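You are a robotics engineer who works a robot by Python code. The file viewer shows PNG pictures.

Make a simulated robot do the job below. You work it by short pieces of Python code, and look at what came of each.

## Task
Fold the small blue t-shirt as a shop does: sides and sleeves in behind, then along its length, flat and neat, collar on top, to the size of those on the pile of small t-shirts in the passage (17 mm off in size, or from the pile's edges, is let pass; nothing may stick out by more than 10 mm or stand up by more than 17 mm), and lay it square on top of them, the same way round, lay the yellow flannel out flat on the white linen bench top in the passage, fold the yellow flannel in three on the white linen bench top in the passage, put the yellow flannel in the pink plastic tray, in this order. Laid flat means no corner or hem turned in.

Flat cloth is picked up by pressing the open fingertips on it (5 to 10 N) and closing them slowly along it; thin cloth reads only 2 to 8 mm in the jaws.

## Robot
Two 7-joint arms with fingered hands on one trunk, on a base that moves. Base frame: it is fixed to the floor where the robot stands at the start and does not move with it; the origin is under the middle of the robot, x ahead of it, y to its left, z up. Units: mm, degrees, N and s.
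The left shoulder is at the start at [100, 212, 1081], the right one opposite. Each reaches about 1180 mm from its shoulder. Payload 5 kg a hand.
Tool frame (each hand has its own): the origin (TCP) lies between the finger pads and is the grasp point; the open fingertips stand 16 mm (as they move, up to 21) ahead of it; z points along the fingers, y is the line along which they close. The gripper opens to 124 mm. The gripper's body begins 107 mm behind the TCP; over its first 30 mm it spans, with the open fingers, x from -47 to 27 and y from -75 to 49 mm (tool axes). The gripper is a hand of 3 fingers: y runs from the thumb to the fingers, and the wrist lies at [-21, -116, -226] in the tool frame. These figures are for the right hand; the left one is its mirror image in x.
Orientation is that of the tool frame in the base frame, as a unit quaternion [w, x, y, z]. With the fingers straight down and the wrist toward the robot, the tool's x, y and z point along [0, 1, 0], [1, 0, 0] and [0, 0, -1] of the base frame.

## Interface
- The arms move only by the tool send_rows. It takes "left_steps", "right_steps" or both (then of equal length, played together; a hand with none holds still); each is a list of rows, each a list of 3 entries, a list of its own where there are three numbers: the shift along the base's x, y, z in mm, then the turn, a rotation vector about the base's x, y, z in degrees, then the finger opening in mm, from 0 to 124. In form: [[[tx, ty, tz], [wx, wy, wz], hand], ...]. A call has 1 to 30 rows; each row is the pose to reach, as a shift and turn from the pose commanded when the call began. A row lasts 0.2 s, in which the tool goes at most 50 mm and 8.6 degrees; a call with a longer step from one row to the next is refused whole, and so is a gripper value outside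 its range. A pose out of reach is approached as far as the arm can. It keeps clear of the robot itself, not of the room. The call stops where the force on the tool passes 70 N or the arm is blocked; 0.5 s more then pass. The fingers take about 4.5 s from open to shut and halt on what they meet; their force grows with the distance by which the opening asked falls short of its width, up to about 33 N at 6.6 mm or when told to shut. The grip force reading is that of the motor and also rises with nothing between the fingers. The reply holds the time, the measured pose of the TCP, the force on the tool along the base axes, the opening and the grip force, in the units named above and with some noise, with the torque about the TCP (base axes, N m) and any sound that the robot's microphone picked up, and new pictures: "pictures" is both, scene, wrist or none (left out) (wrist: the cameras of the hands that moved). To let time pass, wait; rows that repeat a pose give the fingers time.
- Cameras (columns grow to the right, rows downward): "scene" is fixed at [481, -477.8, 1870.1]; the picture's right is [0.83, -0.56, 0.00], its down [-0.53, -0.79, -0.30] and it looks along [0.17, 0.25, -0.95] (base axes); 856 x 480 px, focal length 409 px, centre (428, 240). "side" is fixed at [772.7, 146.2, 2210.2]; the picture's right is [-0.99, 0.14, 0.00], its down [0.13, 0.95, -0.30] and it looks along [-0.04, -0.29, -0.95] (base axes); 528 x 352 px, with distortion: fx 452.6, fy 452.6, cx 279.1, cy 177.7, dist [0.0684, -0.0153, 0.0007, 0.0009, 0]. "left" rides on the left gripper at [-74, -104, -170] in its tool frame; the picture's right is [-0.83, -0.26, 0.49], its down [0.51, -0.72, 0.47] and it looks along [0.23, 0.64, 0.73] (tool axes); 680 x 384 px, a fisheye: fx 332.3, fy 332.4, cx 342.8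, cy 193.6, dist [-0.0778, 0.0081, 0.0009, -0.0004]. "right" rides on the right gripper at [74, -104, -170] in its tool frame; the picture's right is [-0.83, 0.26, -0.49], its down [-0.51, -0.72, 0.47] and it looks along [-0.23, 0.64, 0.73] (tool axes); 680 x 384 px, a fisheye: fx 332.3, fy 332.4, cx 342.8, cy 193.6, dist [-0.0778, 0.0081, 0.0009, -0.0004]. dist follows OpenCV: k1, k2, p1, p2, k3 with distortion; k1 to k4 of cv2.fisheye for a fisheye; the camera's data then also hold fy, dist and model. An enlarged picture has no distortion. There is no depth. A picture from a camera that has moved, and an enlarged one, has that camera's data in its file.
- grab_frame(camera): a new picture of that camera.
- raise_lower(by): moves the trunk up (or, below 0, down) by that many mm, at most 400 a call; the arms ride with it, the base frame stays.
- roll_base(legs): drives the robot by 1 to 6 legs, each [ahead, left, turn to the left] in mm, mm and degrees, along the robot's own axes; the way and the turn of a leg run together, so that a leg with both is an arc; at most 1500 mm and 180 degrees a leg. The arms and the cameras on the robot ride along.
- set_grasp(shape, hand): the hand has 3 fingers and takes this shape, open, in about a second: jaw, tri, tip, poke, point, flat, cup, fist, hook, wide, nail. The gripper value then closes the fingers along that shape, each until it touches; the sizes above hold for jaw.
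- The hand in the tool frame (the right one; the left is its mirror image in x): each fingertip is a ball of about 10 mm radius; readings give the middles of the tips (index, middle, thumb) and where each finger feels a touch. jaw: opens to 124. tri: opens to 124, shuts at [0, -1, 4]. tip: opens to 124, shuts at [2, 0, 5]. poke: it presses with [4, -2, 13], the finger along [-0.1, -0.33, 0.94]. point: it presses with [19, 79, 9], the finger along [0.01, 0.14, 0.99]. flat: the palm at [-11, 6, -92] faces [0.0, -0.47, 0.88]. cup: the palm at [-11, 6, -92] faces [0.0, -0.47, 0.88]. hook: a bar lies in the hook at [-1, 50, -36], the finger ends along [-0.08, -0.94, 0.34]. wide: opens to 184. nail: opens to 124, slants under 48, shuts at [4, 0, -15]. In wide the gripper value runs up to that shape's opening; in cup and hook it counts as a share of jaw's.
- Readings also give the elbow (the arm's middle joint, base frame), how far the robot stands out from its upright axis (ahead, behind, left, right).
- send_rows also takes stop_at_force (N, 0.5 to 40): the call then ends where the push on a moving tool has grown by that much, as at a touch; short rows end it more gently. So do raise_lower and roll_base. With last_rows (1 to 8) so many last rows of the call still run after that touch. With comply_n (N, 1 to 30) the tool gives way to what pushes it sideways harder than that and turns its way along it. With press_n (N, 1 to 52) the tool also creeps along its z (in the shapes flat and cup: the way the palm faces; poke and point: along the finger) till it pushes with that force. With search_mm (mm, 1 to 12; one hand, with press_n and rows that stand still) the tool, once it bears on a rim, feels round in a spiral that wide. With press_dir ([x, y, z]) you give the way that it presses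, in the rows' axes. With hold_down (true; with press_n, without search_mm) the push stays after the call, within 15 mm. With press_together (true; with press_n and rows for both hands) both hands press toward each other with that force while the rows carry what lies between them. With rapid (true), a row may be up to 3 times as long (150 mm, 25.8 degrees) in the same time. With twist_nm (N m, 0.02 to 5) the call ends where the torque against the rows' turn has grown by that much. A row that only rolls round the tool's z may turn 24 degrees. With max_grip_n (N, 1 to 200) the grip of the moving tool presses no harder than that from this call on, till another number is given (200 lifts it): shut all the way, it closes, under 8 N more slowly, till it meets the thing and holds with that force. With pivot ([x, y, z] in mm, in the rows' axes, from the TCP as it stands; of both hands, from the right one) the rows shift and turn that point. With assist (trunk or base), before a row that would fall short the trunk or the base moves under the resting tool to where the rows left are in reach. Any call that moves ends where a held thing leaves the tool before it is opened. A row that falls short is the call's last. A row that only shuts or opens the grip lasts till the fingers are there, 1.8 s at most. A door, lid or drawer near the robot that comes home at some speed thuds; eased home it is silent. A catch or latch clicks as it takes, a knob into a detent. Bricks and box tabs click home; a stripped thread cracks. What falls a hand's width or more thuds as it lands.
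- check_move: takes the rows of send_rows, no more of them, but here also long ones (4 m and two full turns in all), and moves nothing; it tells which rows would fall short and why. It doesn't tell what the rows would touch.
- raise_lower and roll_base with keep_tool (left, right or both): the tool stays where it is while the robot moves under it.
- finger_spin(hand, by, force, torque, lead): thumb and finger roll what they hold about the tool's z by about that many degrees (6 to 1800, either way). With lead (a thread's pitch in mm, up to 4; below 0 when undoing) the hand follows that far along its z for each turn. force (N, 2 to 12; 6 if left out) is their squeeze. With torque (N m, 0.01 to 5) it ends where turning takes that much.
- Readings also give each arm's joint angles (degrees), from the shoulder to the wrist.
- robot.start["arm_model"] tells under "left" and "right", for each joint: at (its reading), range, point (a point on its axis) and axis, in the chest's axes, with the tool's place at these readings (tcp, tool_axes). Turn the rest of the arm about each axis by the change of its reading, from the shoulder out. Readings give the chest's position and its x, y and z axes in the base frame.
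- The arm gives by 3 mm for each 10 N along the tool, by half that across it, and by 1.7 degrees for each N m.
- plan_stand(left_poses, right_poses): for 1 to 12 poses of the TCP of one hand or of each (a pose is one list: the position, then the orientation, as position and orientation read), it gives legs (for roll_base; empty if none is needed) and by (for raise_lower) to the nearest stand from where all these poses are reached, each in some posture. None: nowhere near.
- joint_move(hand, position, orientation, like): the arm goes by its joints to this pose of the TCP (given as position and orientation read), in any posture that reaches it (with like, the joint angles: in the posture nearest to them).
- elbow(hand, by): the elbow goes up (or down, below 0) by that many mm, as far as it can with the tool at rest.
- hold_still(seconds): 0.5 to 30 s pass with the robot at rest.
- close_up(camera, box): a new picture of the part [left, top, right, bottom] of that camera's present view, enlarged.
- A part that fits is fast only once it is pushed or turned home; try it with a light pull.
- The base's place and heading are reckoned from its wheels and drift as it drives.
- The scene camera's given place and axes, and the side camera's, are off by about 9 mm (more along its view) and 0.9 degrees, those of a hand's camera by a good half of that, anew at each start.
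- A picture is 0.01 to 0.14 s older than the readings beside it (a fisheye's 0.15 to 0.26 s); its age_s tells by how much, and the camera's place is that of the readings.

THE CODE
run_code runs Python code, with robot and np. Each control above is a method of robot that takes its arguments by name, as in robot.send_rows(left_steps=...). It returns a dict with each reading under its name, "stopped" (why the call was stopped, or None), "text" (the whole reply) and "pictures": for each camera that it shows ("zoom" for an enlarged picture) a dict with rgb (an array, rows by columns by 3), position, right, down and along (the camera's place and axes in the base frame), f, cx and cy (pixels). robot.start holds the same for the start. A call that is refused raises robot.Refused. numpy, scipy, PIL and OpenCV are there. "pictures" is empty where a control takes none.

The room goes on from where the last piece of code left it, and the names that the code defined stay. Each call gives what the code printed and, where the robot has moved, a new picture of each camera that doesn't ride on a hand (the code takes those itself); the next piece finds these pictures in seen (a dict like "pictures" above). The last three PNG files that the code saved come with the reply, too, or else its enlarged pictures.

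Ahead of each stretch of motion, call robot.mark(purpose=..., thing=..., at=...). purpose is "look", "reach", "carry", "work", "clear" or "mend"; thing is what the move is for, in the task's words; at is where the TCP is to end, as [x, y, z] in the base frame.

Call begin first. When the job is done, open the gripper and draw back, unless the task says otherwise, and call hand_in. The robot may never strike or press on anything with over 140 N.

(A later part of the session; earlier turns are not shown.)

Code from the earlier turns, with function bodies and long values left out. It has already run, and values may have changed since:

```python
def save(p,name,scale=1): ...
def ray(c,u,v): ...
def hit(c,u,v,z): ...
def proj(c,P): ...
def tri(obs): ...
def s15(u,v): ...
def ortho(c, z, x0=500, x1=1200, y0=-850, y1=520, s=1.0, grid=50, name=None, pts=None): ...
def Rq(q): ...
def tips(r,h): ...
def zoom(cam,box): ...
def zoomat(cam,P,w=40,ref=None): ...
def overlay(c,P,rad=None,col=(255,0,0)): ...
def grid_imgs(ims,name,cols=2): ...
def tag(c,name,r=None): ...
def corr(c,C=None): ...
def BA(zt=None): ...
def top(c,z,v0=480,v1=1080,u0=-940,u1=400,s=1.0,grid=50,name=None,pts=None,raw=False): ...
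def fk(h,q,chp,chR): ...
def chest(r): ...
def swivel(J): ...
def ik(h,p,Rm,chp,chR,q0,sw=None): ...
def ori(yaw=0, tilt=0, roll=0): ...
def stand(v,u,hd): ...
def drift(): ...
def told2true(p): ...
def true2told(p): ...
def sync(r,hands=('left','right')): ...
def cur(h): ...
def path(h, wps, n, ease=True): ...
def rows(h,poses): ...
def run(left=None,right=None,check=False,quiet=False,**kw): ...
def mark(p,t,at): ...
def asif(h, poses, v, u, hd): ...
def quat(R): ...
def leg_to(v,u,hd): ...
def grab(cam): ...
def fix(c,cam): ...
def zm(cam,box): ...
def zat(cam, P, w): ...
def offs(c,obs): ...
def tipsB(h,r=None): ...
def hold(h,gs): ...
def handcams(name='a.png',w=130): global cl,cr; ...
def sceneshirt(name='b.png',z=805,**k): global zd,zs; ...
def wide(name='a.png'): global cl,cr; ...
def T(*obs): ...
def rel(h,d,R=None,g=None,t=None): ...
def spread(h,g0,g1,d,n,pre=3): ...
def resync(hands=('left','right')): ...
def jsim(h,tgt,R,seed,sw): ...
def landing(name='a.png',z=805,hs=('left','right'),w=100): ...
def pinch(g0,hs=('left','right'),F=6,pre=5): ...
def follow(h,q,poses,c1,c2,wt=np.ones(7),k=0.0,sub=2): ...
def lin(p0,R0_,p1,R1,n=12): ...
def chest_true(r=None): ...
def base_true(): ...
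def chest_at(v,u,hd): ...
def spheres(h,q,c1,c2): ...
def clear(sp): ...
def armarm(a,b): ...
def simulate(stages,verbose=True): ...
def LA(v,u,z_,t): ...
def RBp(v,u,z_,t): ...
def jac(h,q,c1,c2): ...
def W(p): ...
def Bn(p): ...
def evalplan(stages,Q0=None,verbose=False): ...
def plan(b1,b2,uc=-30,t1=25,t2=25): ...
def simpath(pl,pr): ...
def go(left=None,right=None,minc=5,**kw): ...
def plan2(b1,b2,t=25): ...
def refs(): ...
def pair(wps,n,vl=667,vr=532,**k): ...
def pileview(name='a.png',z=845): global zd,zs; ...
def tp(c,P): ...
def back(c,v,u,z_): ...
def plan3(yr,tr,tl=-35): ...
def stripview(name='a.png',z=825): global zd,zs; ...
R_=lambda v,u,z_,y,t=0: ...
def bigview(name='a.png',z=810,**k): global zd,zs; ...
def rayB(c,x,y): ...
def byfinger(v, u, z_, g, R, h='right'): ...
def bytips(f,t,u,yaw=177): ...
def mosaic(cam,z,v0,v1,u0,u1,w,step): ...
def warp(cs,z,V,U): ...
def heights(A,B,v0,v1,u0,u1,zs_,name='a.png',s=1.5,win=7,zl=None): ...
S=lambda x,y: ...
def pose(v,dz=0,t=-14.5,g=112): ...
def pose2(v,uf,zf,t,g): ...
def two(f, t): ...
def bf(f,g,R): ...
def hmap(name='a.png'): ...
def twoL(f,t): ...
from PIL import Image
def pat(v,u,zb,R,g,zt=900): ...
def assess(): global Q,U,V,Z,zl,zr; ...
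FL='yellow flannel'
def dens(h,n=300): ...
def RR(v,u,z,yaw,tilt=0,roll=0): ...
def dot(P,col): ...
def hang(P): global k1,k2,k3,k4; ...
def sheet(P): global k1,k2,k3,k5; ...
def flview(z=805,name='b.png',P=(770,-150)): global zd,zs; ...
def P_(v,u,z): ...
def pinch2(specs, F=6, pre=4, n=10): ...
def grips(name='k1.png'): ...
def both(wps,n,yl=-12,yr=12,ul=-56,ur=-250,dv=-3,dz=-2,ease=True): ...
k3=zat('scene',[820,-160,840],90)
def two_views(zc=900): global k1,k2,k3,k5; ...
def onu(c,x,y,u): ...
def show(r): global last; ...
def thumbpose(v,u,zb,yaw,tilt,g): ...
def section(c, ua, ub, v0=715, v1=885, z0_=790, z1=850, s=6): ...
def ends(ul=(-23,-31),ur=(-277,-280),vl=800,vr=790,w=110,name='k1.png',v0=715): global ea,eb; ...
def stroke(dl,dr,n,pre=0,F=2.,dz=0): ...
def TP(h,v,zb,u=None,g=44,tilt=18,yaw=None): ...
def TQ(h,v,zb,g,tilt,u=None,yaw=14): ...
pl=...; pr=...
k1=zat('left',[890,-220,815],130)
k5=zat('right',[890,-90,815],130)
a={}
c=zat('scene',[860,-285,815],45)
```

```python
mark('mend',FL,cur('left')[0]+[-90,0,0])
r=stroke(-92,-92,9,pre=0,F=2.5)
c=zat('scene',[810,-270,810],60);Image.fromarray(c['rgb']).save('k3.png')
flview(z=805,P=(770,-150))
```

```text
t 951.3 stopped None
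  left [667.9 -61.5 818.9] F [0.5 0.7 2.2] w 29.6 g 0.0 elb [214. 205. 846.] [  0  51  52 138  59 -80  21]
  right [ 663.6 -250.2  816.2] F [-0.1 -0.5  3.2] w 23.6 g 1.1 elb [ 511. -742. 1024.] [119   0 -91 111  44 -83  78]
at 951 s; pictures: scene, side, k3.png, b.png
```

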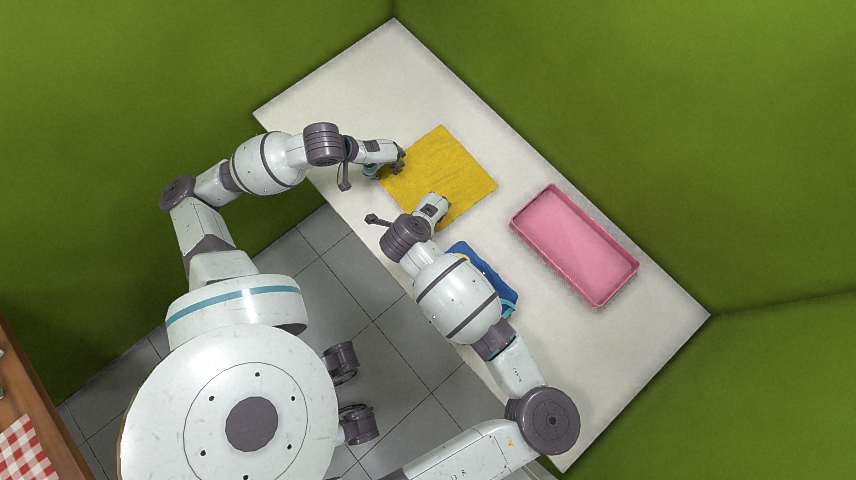

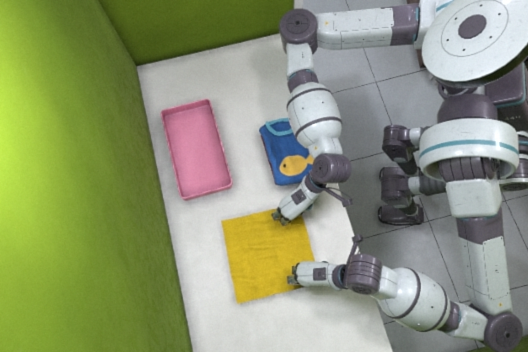

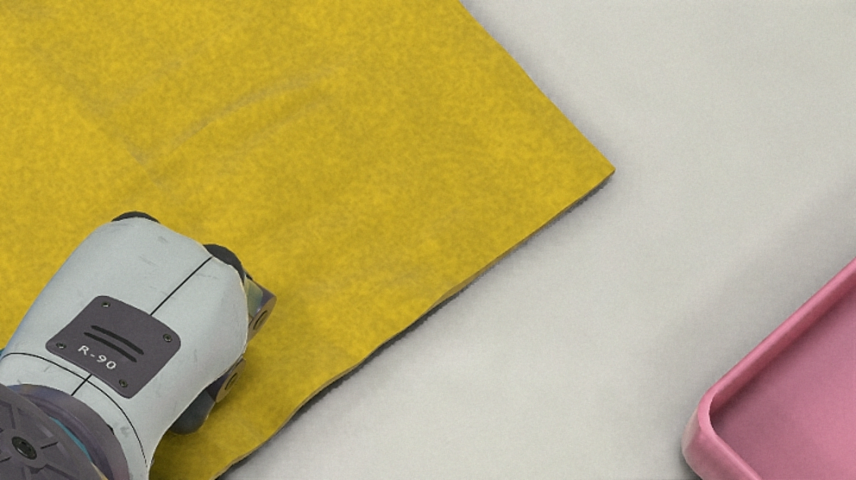

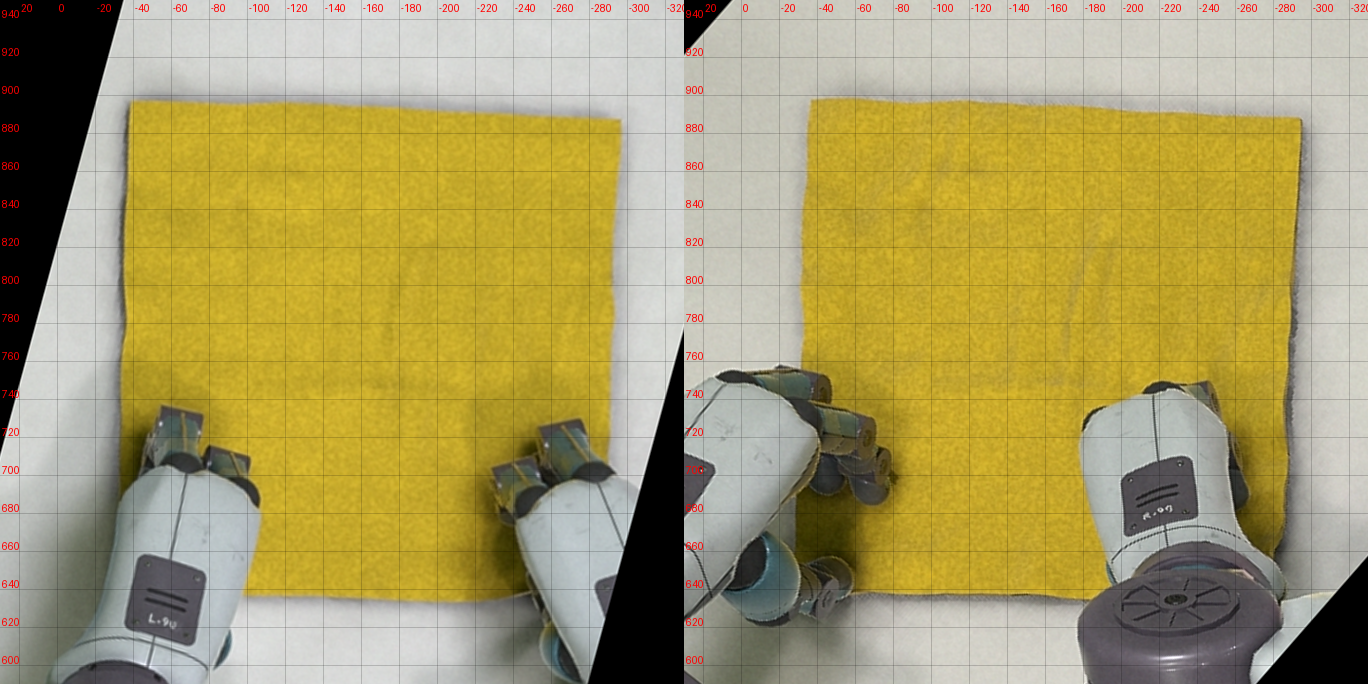

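```python
pl=path('left',[([670,-62,833],ori(-13,2),38,1),([700,-64,838],ori(-12,0),52,2),([715.5,-65,830],ori(-12,0),60,3)],8)
pr=path('right',[([665,-251,831],ori(13,2),38,1),([693,-256,836],ori(12,0),52,2),([708,-258,827],ori(12,0),60,3)],8)
mark('reach',FL,pl[-1][0])
r=go(left=pl,right=pr)
print(tipsB('left').round(),tipsB('right').round())
k1=zat('left',[700,-220,805],150);k5=zat('right',[700,-100,805],150)
grid_imgs([k1['rgb'],k5['rgb']],'k1.png')
flview(z=805,P=(770,-160))
```

```text
sim left [  4  60  47 132  60 -80  27] err 0 (75, 'elbow/Lwall')
sim right [120  -1 -89 104  49 -81  73] err 0 (77, 'knuck/bench')
sim arm-arm (43, 'cam/cam')
t 953.3 stopped None
  left [716.1 -65.3 828.7] F [-0.5  0.3  0.1] w 57.2 g 0.0 elb [274. 220. 886.] [  4  60  46 132  60 -80  26]
  right [ 707.4 -257.7  824.2] F [-0.8 -0.5 -1.6] w 57.2 g 0.0 elb [ 514. -737. 1031.] [120  -1 -89 104  49 -82  73]
[[753. -82. 823.]
 [759. -58. 824.]
 [677. -56. 824.]] [[ 743. -242.  819.]
 [ 749. -265.  819.]
 [ 669. -266.  821.]]
at 953 s; pictures: scene, side, k1.png, b.png
```

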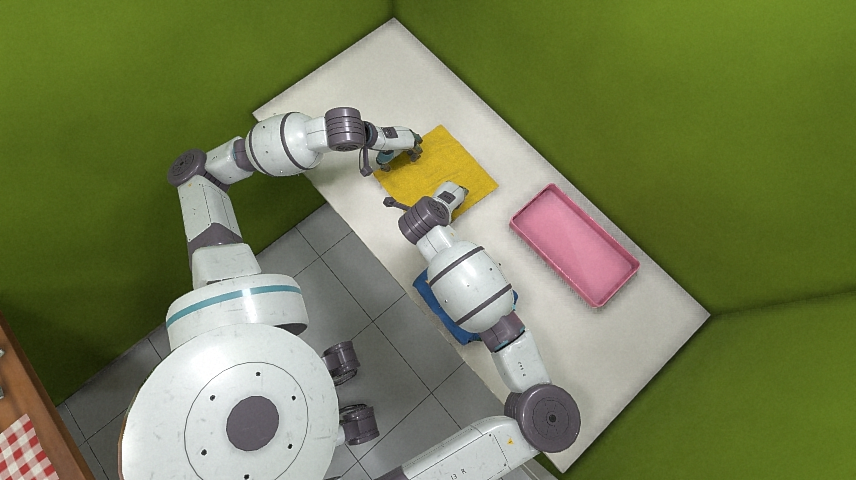

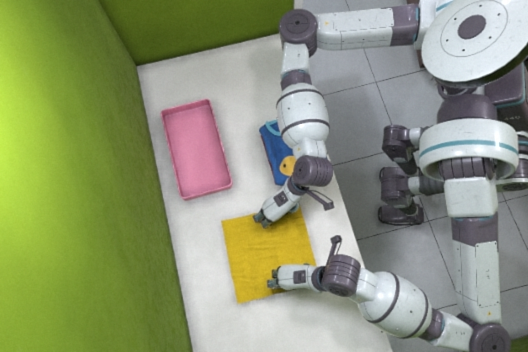

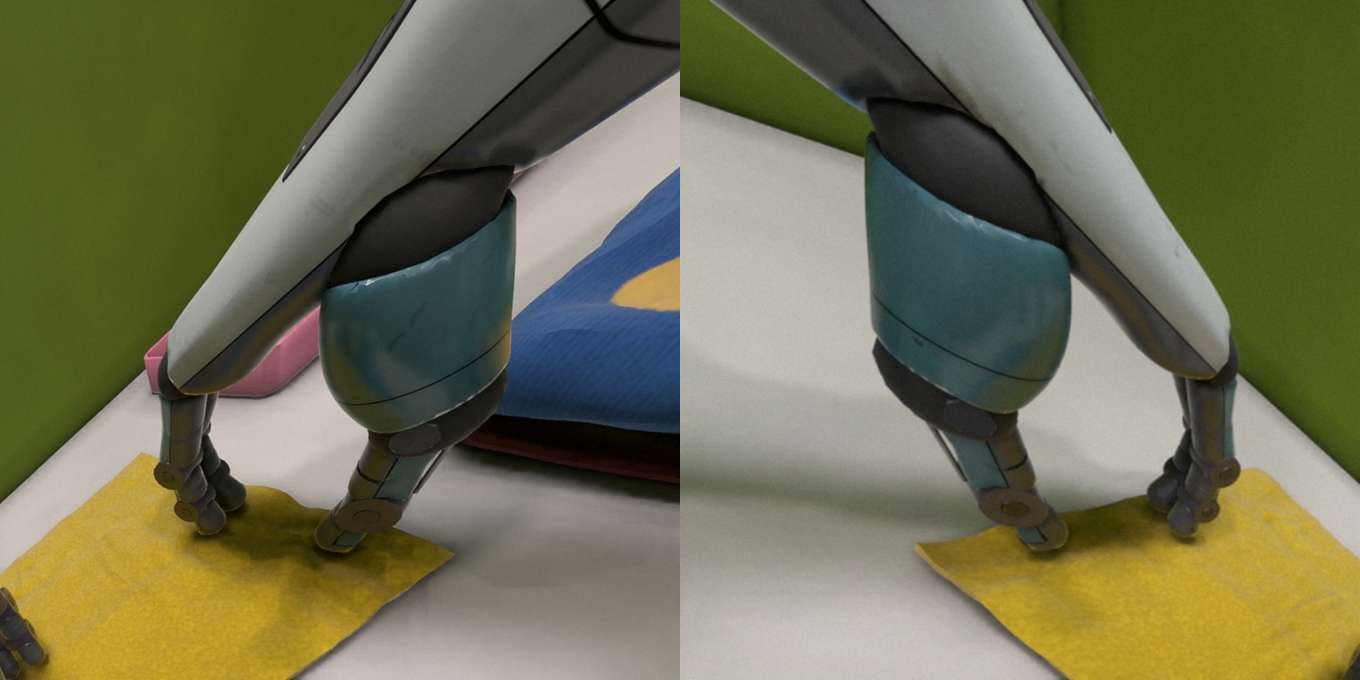

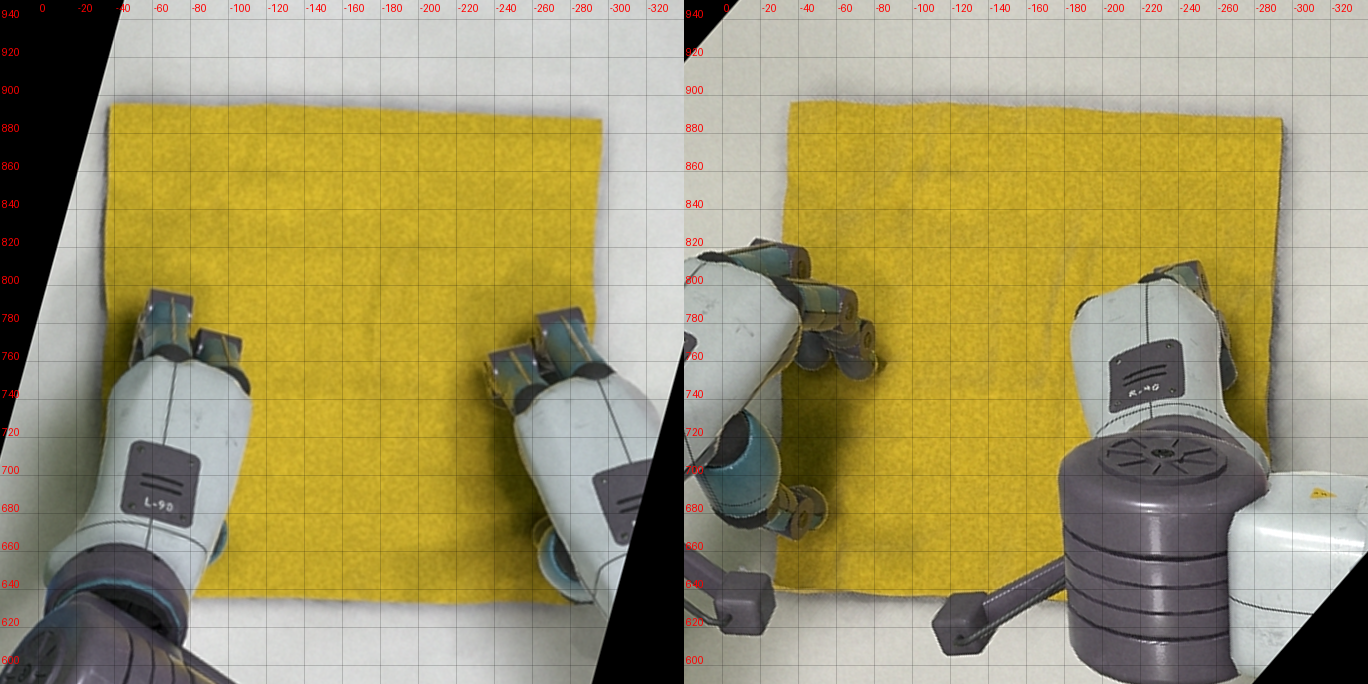

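```python
mark('work',FL,[715.5,-65,818])
r=pinch2({'left':(np.array([715.5,-65,826.]),ori(-12,0),60.,np.zeros(3)),'right':(np.array([708.5,-258,823.]),ori(12,0),60.,np.zeros(3))},F=8,pre=4,n=12)
print(tipsB('left').round(),tipsB('right').round())
k1=zat('left',[710,-220,810],130);k5=zat('right',[715,-100,810],130)
grid_imgs([k1['rgb'],k5['rgb']],'k1.png')
flview(z=805,P=(770,-160))
```

```text
t 960.8 stopped None
  left [714.4 -66.8 816.4] F [-1.4 -5.4  9.3] w 7.2 g 33.5 elb [268. 218. 879.] [  3  59  45 132  58 -79  26]
  right [ 708.  -256.6  815. ] F [-0.   4.7  6.6] w 5.9 g 32.5 elb [ 512. -736. 1021.] [119  -1 -89 104  48 -81  73]
[[726. -77. 813.]
 [728. -54. 814.]
 [707. -66. 816.]] [[ 719. -251.  811.]
 [ 721. -270.  812.]
 [ 702. -259.  814.]]
at 961 s; pictures: scene, side, k1.png, b.png
```

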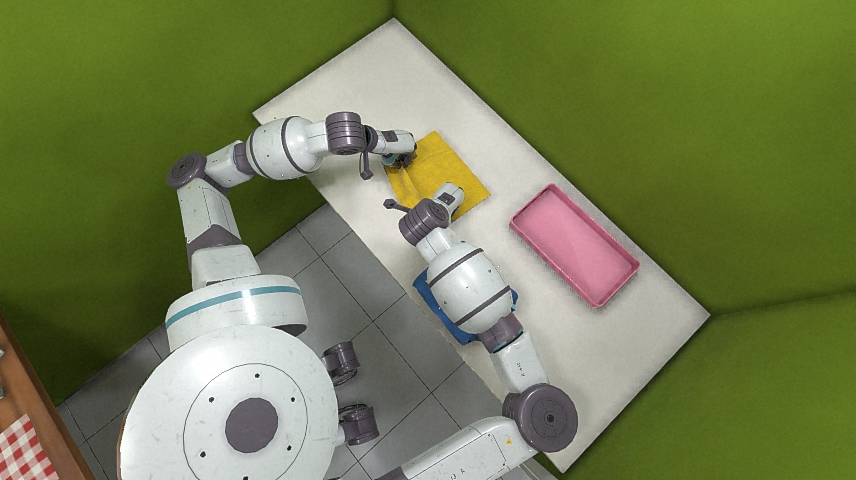

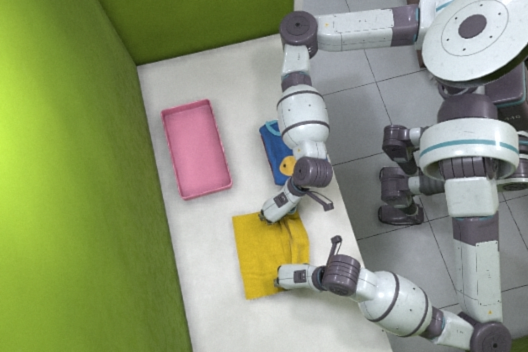

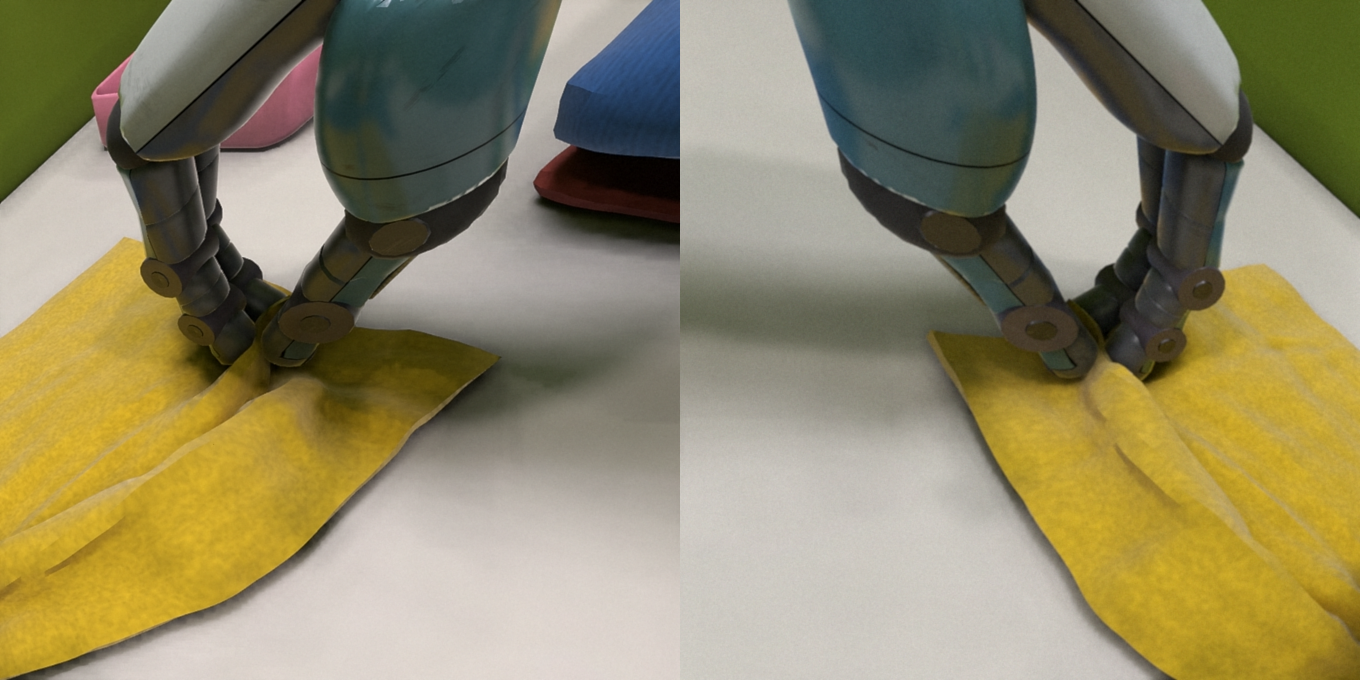

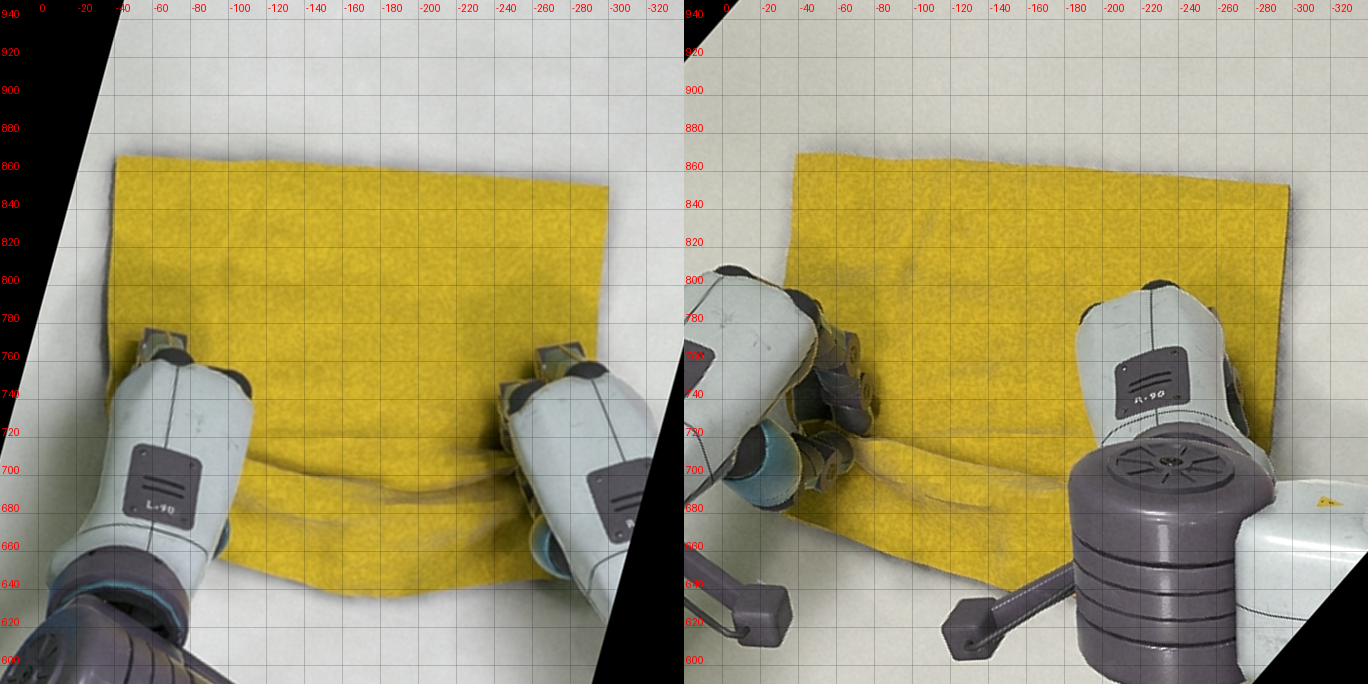

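```python
def onz(c,x,y,z):
    cc=corr(c); d=np.array(cc['along'])+np.array(cc['right'])*(x-cc['cx'])/cc['f']+np.array(cc['down'])*(y-cc['cy'])/cc['f']
    o=Bn(np.array(cc['position'])); d=Bn(np.array(cc['position'])+d*100)-o
    return (o+d*(z-o[2])/d[2]).round(1)
print([onz(k1,x,y,804) for x,y in[(500,358),(415,433),(230,598)]],[onz(k5,x-680,y,804) for x,y in[(930,335),(975,420),(1090,610)]])
def S2(name,v,z,t,yl=-12,yr=12,ul=-68,ur=-256,n=4): return dict(name=name,left=RR(v,ul,z,yl,t,0),right=RR(v,ur,z,yr,t,0),n=n)
evalplan([S2('up',735,985,0),S2('lay',810,892,0),S2('tilt',795,875,30),S2('over',778,850,30),S2('pin',772,824,-4),S2('open',742,826,-4)],verbose=True)
```

```text
[array([ 649.4, -290.4,  804. ]), array([ 646.8, -251.2,  804. ]), array([ 640.5, -162.4,  804. ])] [array([678. , -27.8, 804. ]), array([662.7, -68.4, 804. ]), array([ 635.3, -151.6,  804. ])]
up arm-arm (38, 'cam/cam')
     l [ 11  73  55 127  74 -91  30] err 0 (64, 'elbow/Lwall') elb [351 231 973]
     r [129  -4 -77  97  61 -87  66] err 0 (107, 'elbow/Rwall') elb [ 518 -720 1117]
lay arm-arm (38, 'cam/cam')
     l [  8  76  42 119  67 -74  30] err 0 (63, 'elbow/Lwall') elb [361 232 992]
     r [124  -6 -83  87  55 -78  60] err 0 (123, 'elbow/Rwall') elb [ 523 -703 1066]
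tilt arm-arm (47, 'cam/cam')
     l [  6  51  45 132  43 -53  25] err 0 (39, 'barrel/bench') elb [238 193 830]
     r [119   1 -92 106  16 -73  83] err 0 (78, 'barrel/pile') elb [ 505 -756 1018]
over arm-arm (68, 'cam/cam')
     l [  4  48  44 133  42 -52  23] err 0 (34, 'barrel/bench') elb [211 185 815]
     r [117   1 -94 108  13 -74  84] err 0 (55, 'barrel/pile') elb [ 501 -758 1002]
pin arm-arm (33, 'cam/cam')
     l [  4  71  40 122  64 -75  30] err 0 (44, 'barrel/bench') elb [333 232 958]
     r [121  -5 -88  91  55 -77  64] err 0 (76, 'barrel/pile') elb [ 520 -711 1041]
open arm-arm (33, 'cam/cam')
     l [  3  67  43 126  63 -78  29] err 0 (63, 'elbow/Lwall') elb [310 231 935]
     r [121  -3 -88  96  55 -79  68] err 0 (79, 'knuck/bench') elb [ 517 -720 1041]
at 961 s; pictures: none, as the robot has not moved
```

```python
mark('work',FL,[805,-68,900])
kw=dict(ul=-68,ur=-255.5,dv=0,dz=0)
pl,pr=both([(716,850,0,0,0.8),(724,930,0,0,2),(735,990,0,0,3.2)],10,**kw)
r=go(left=pl,right=pr)
two_views(890)
```

```text
sim left [ 12  73  55 127  74 -91  30] err 0 (64, 'elbow/Lwall')
sim right [130  -4 -77  97  61 -87  65] err 0 (78, 'knuck/bench')
sim arm-arm (38, 'cam/cam')
t 963.5 stopped None
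  left [735.9 -65.7 985.4] F [-0.4  0.5 -0.6] w 4.2 g 33.5 elb [353. 231. 974.] [ 12  73  55 126  74 -91  30]
  right [ 735.3 -256.9  984.5] F [-1.  -0.7 -2.1] w 5.1 g 33.2 elb [ 505. -726. 1195.] [140  -2 -87  97  69 -77  70]
at 964 s; pictures: scene, side, k1.png, k2.png, k3.png
```

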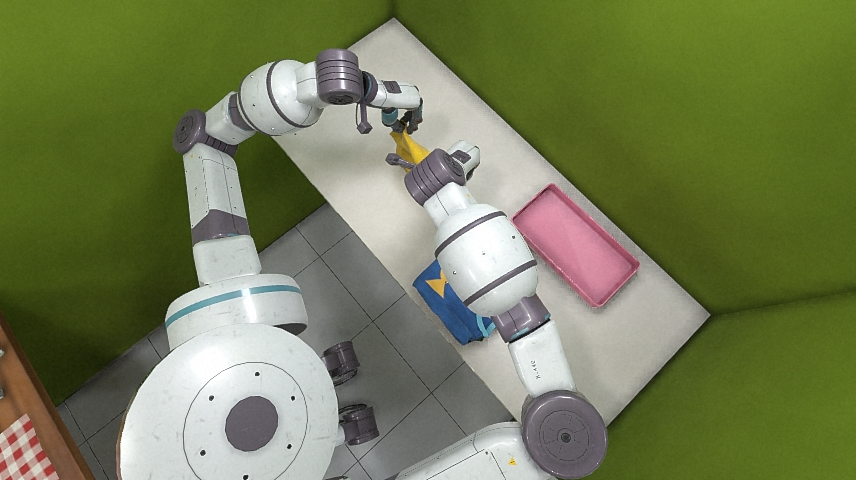

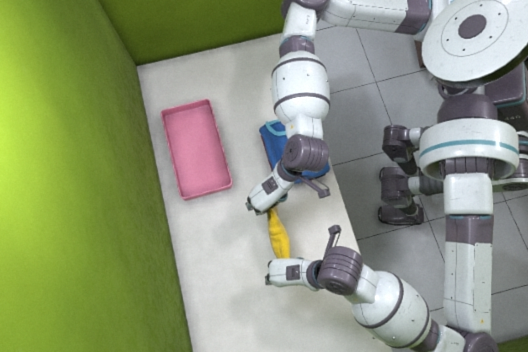

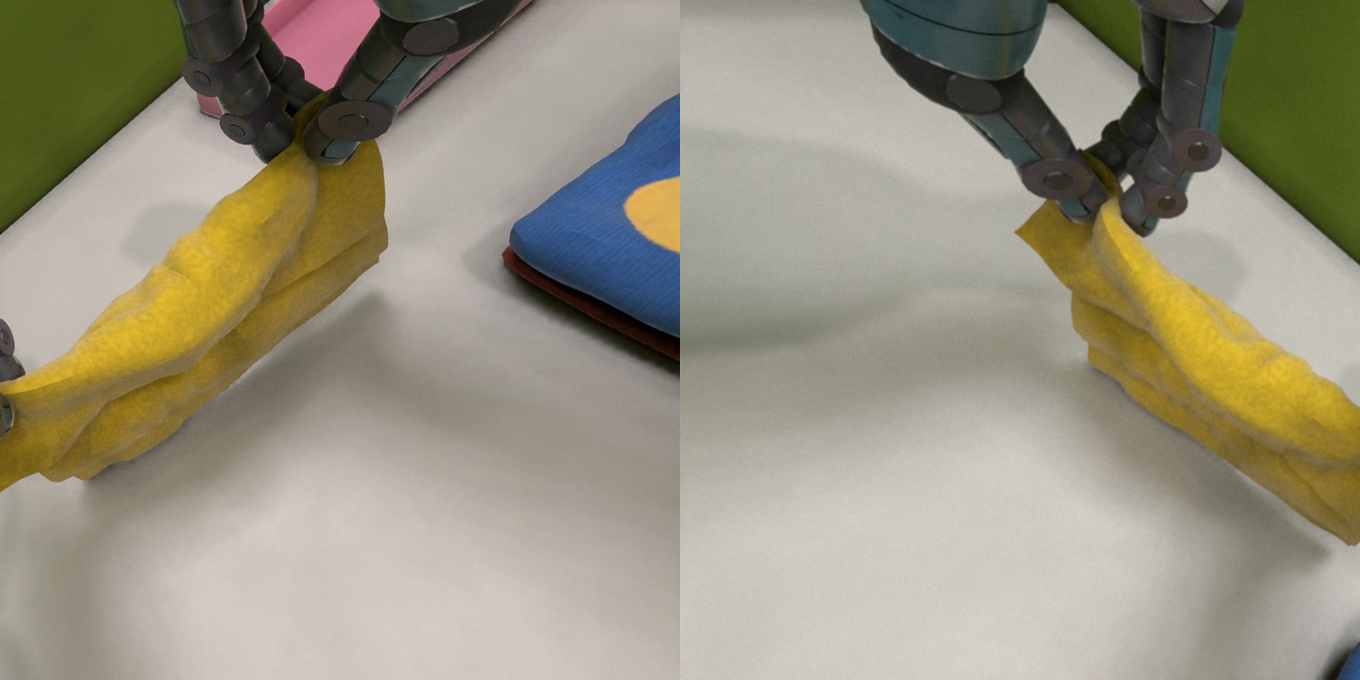

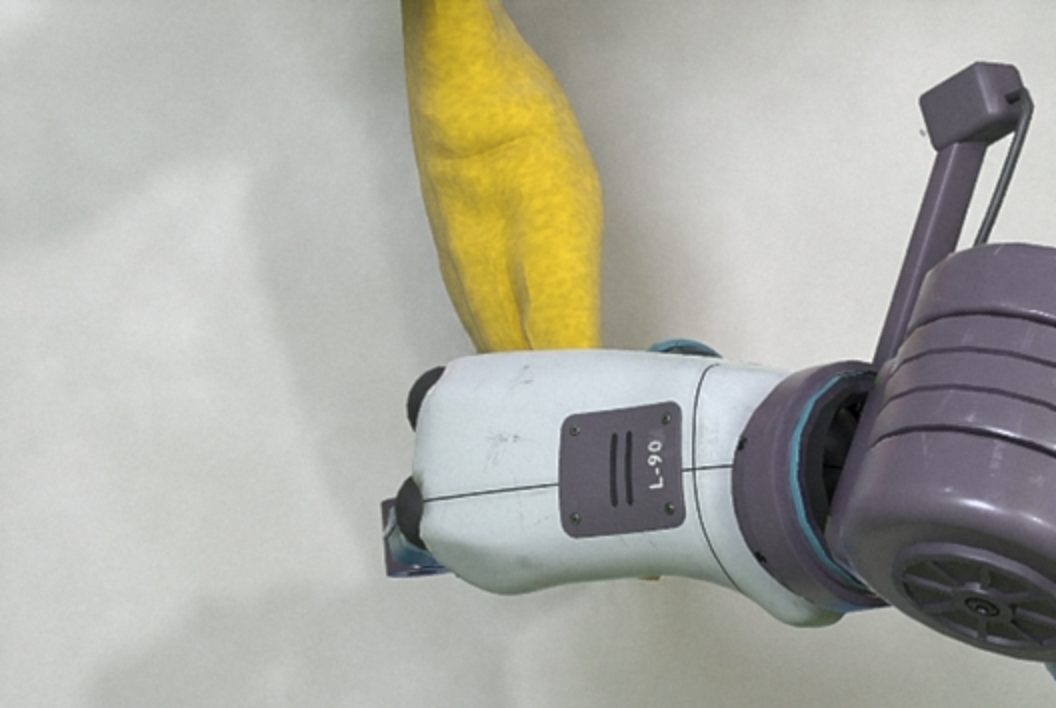

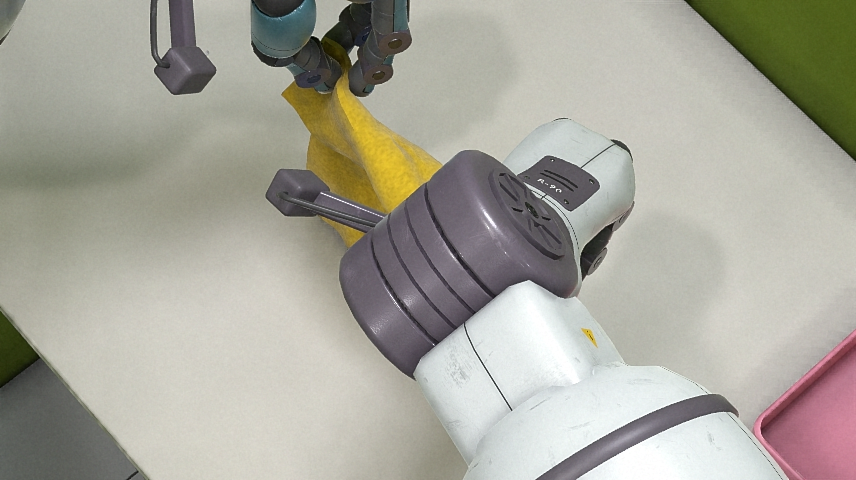

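```python
kw=dict(ul=-64.5,ur=-258.5,dv=0,dz=0)
pl,pr=both([(765,972,0,0,1),(800,935,0,0,2.2),(812,900,3,0,3.2)],9,**kw)
mark('work',FL,pl[-1][0])
r=go(left=pl,right=pr)
two_views(850)
flview(z=805,P=(790,-160))
grid_imgs([k1['rgb'],k5['rgb']],'k1.png')
```

```text
sim left [  8  74  43 120  66 -74  29] err 0 (62, 'elbow/Lwall')
sim right [133  -4 -93  89  60 -68  68] err 0 (115, 'elbow/Rwall')
sim arm-arm (43, 'cam/cam')
t 966.4 stopped None
  left [812.6 -64.9 900.1] F [-0.2  0.1 -0.2] w 4.2 g 33.3 elb [356. 232. 978.] [  8  74  43 120  66 -74  29]
  right [ 812.3 -258.5  900.3] F [-0.6 -0.7 -1.9] w 5.1 g 32.4 elb [ 519. -712. 1140.] [134  -4 -93  89  61 -68  68]
at 967 s; pictures: scene, side, k3.png, b.png, k1.png
```

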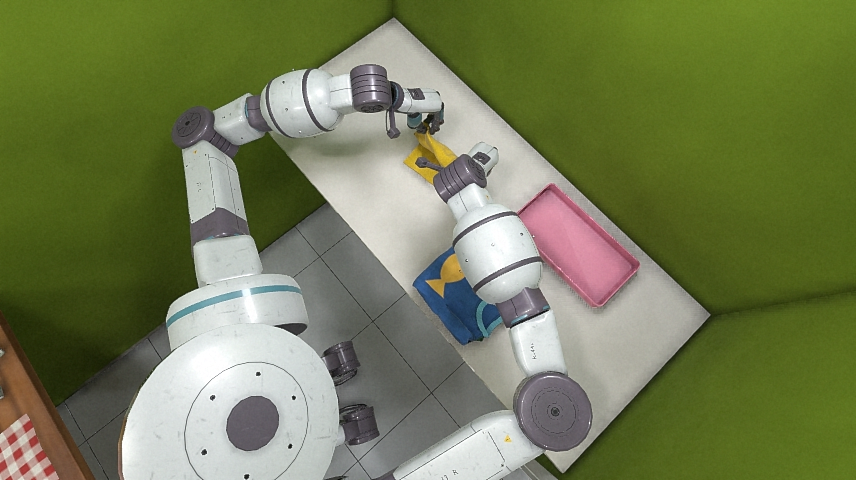

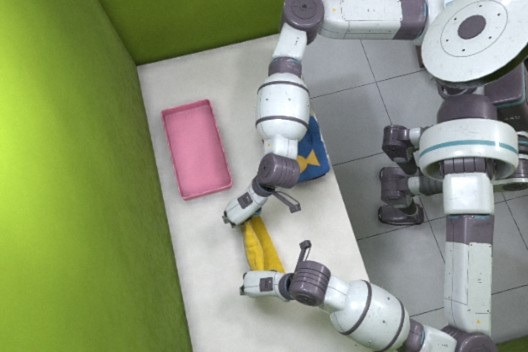

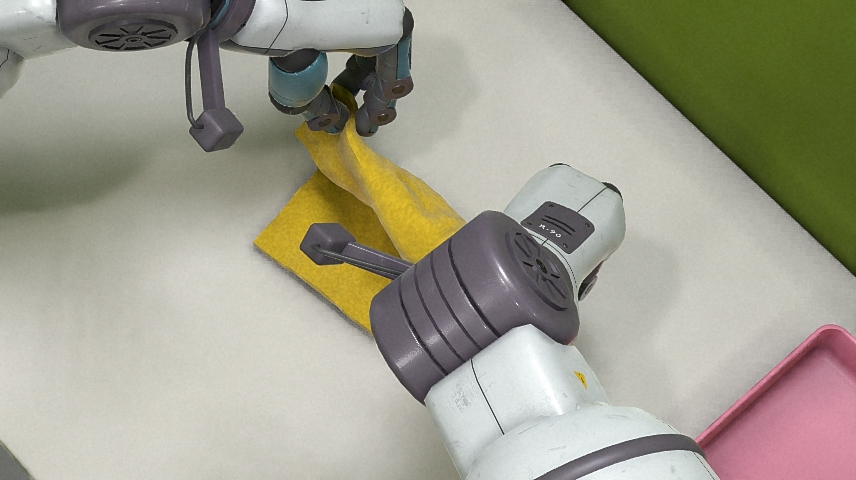

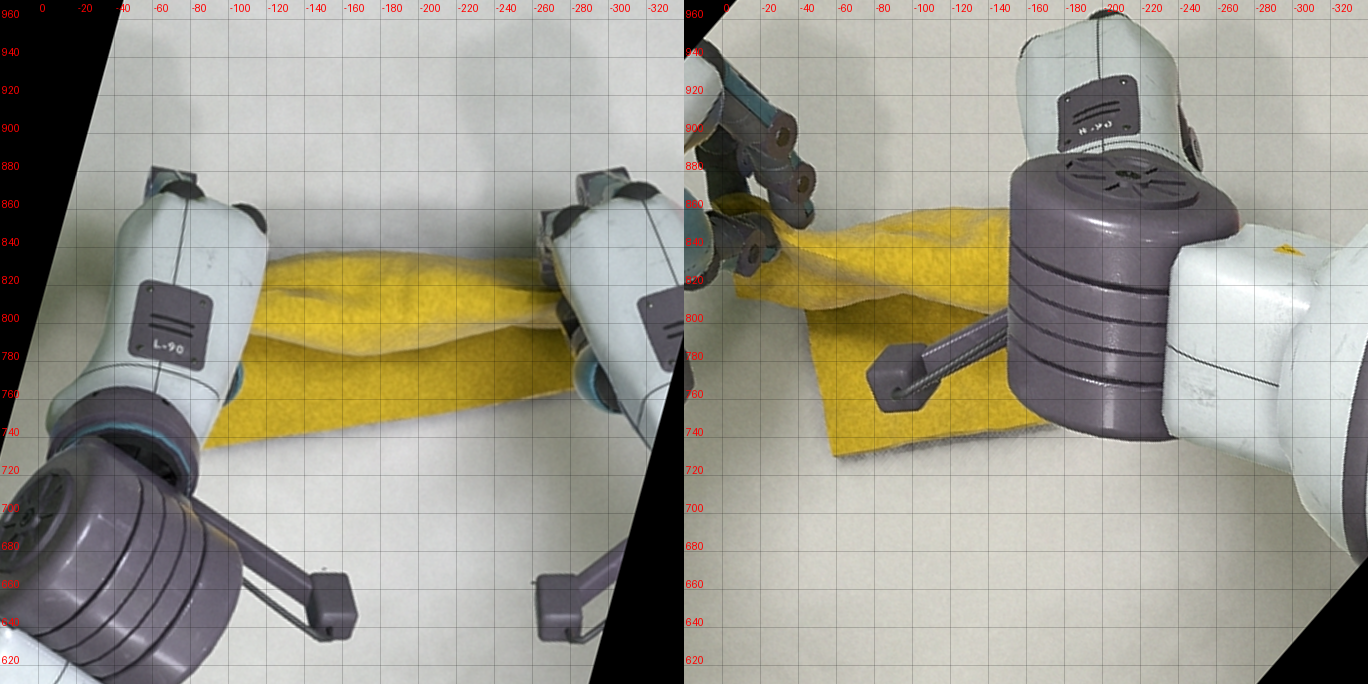

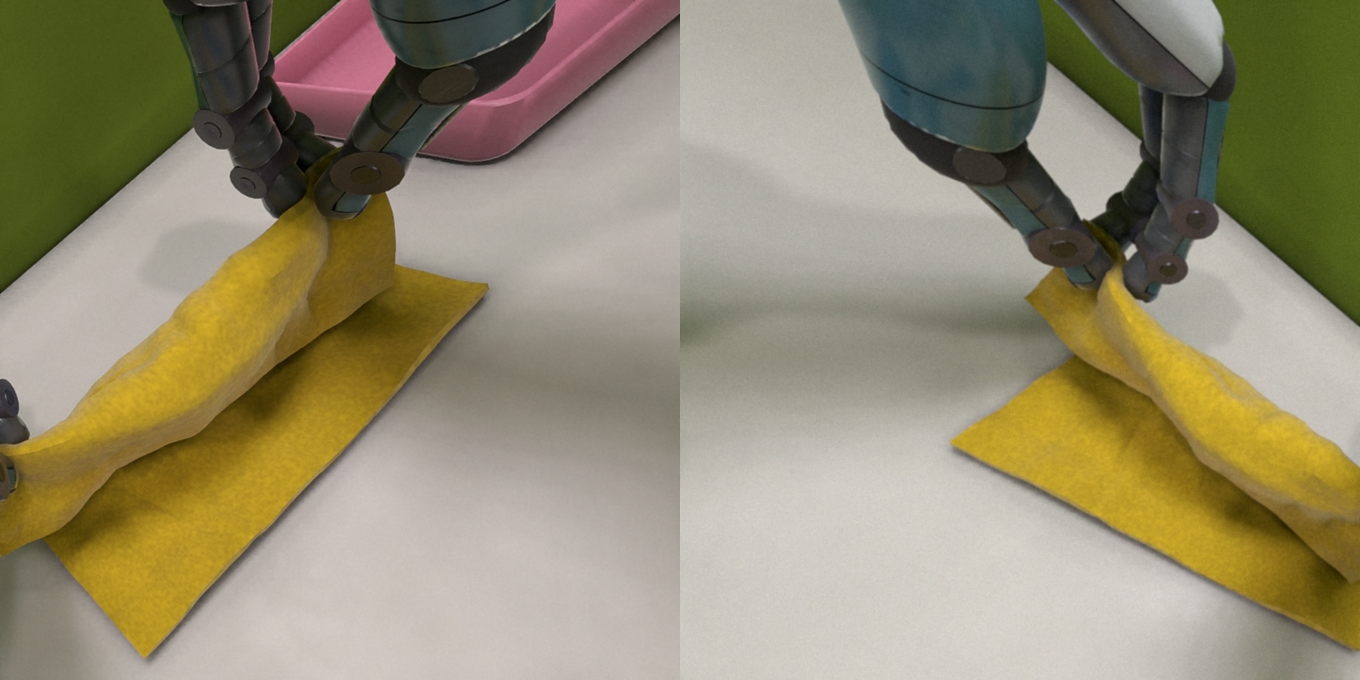

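```python
print('flap L',T((k5,346,298),(k3,297,131)))
print('flap R',T((k1,393,285),(k5,672,583)))
print('hem L',onz(k1,147,657,804),onz(k5,271,442,804),'hem R',onz(k1,488,286,804))
print('side edge L',onz(k1,48,543,804),onz(k5,392,357,804),'side R',onz(k1,398,266,804))
a=zat('left',[805,-70,860],95); b=zat('right',[805,-250,860],95); c=zat('right',[805,-70,860],70); d=zat('left',[805,-250,860],70)
grid_imgs([a['rgb'],b['rgb'],c['rgb'],d['rgb']],'k1.png')
e=zat('side',[805,-160,870],45); Image.fromarray(e['rgb']).resize((1056,704),Image.BICUBIC).save('k2.png')
```

```text
flap L (array([793.8, -34.5, 858. ]), [2.0, 2.0])
flap R (array([ 793.8, -282.9,  826.4]), [1.5, 1.5])
hem L [731.8 -62.6 804. ] [728.6 -56.8 804. ] hem R [ 774.2 -319.   804. ]
side edge L [810.4 -47.3 804. ] [805.9 -41.3 804. ] side R [ 812.8 -311.4  804. ]
at 967 s; pictures: k1.png, k2.png
```

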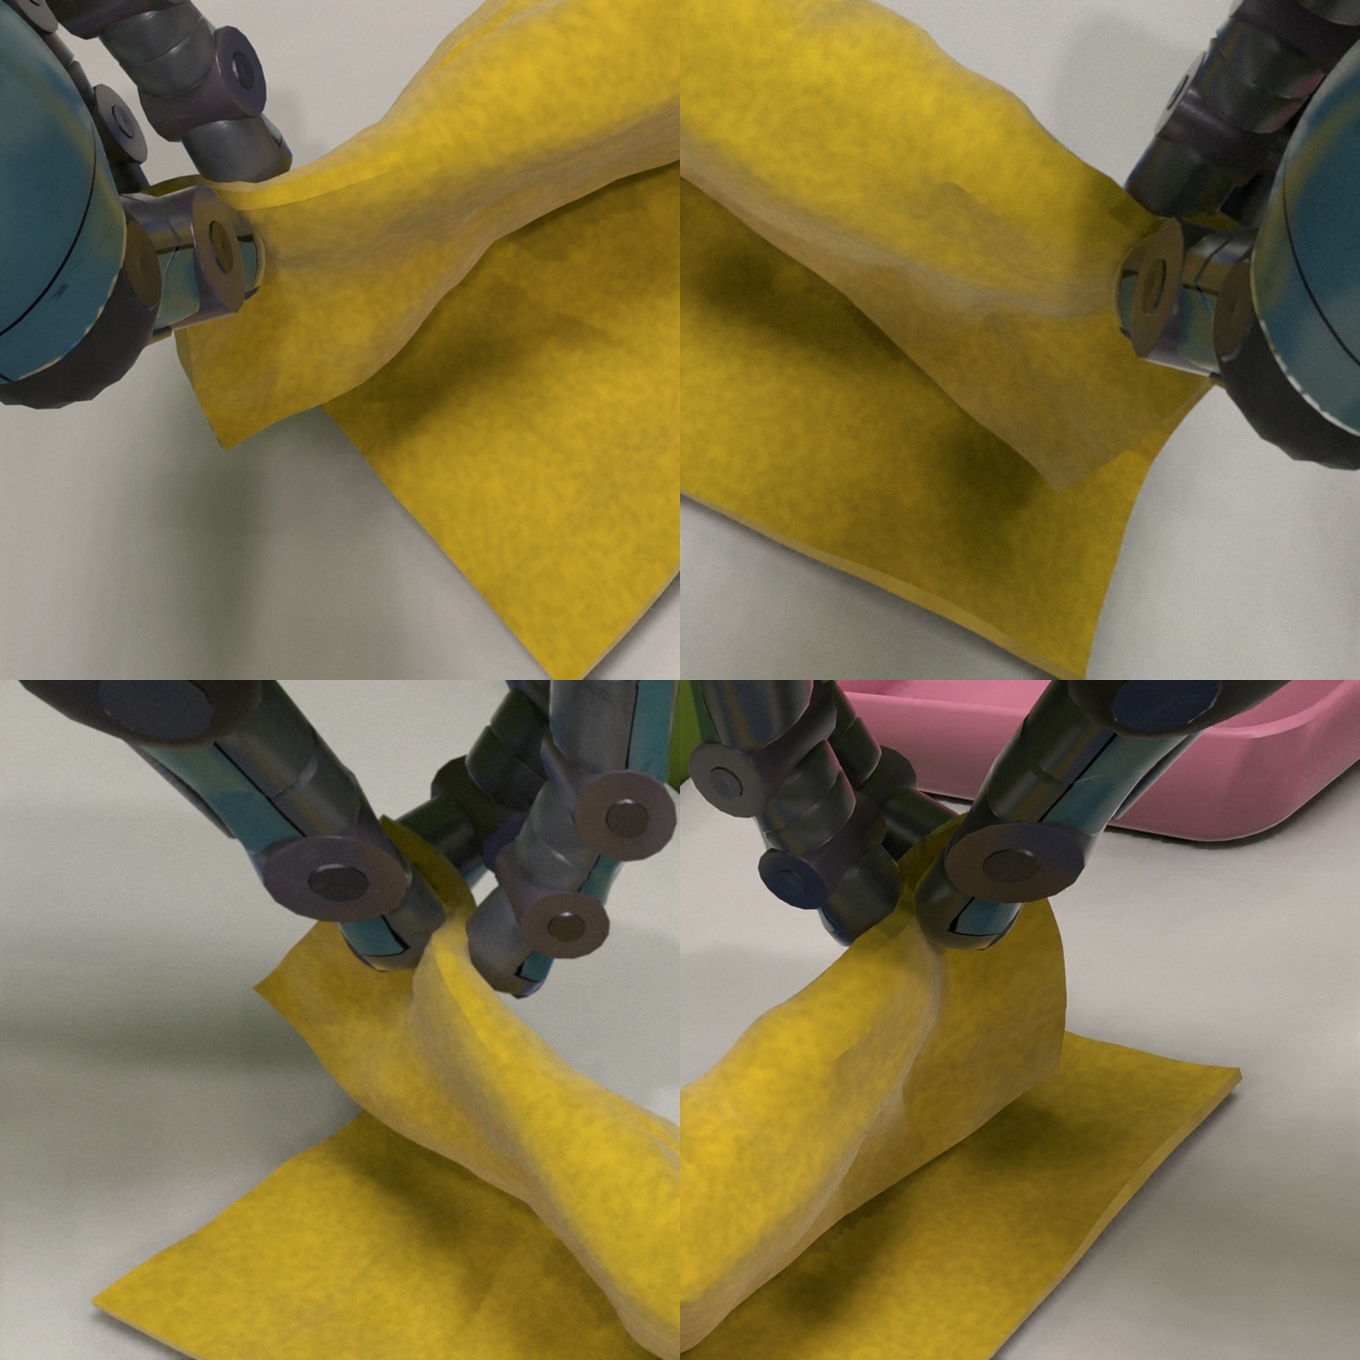

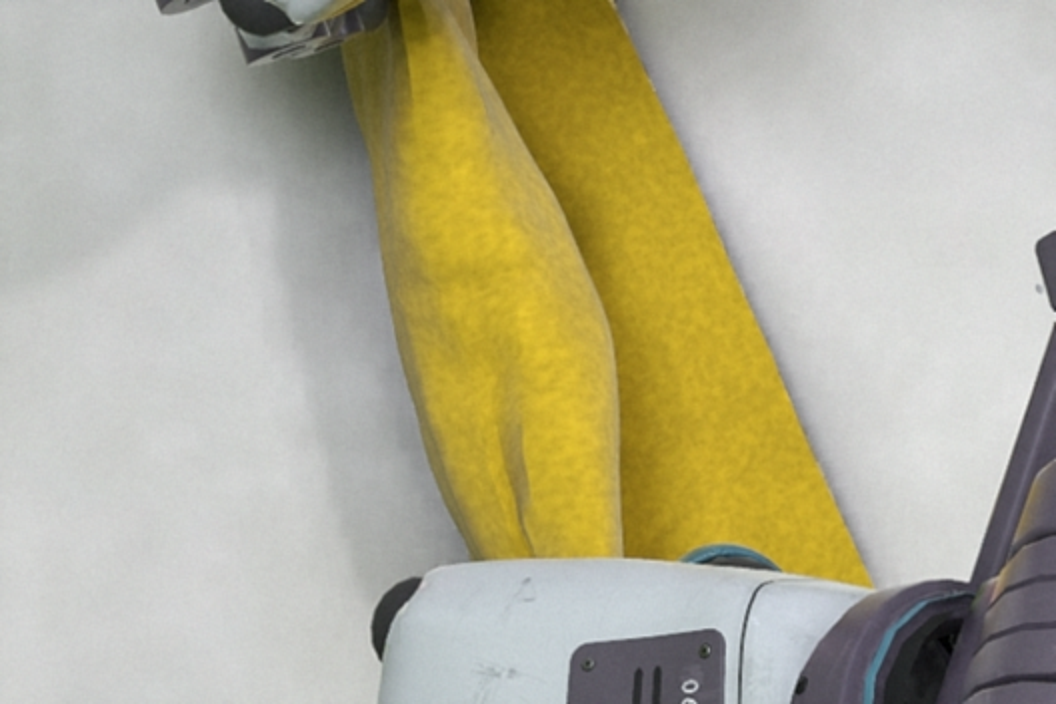

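```python
for u in(-30,-36,-42): print(u,onu(c,385,138,u),onu(c,255,310,u),onu(c,320,240,u))
print('flapL',T((a,226,448),(c,255,310)),'flapR',T((b,1058-680,490),(d,1058-680,1072-680)))
print('apexL',T((a,148,190),(c,385,138)))
print('hem pts', T((a,495,242),(c,525,1200-680)), T((a,385,360),(c,365,1110-680)))
for u in(-285,-292): print(u,onu(d,985-680,815-680,u),onu(d,1058-680,1072-680,u))
print(tipsB('left').round(),tipsB('right').round())
```

```text
-30 [830.6 -30.  894.5] [793.5 -30.  852.8] [811.6 -30.  868.9]
-36 [825.8 -36.  900.1] [790.  -36.  859.9] [807.5 -36.  875.4]
-42 [821.1 -42.  905.8] [786.5 -42.  866.9] [803.4 -42.  881.9]
flapL (array([789.9, -38.6, 863.9]), [1.7, 1.7]) flapR (array([ 795. , -283.1,  824.3]), [1.9, 1.9])
apexL (array([798.6, -71.7, 934.6]), [1.3, 1.3])
hem pts (array([ 800.2, -109.7,  843.5]), [1.2, 1.2]) (array([784.6, -77.1, 861.3]), [1.9, 1.9])
-285 [ 824.7 -285.   899.7] [ 798.1 -285.   822.2]
-292 [ 830.3 -292.   893. ] [ 802.6 -292.   812.3]
[[820. -82. 897.]
 [825. -52. 898.]
 [807. -65. 899.]] [[ 824. -254.  897.]
 [ 826. -271.  898.]
 [ 805. -262.  898.]]
at 967 s; pictures: none, as the robot has not moved
```

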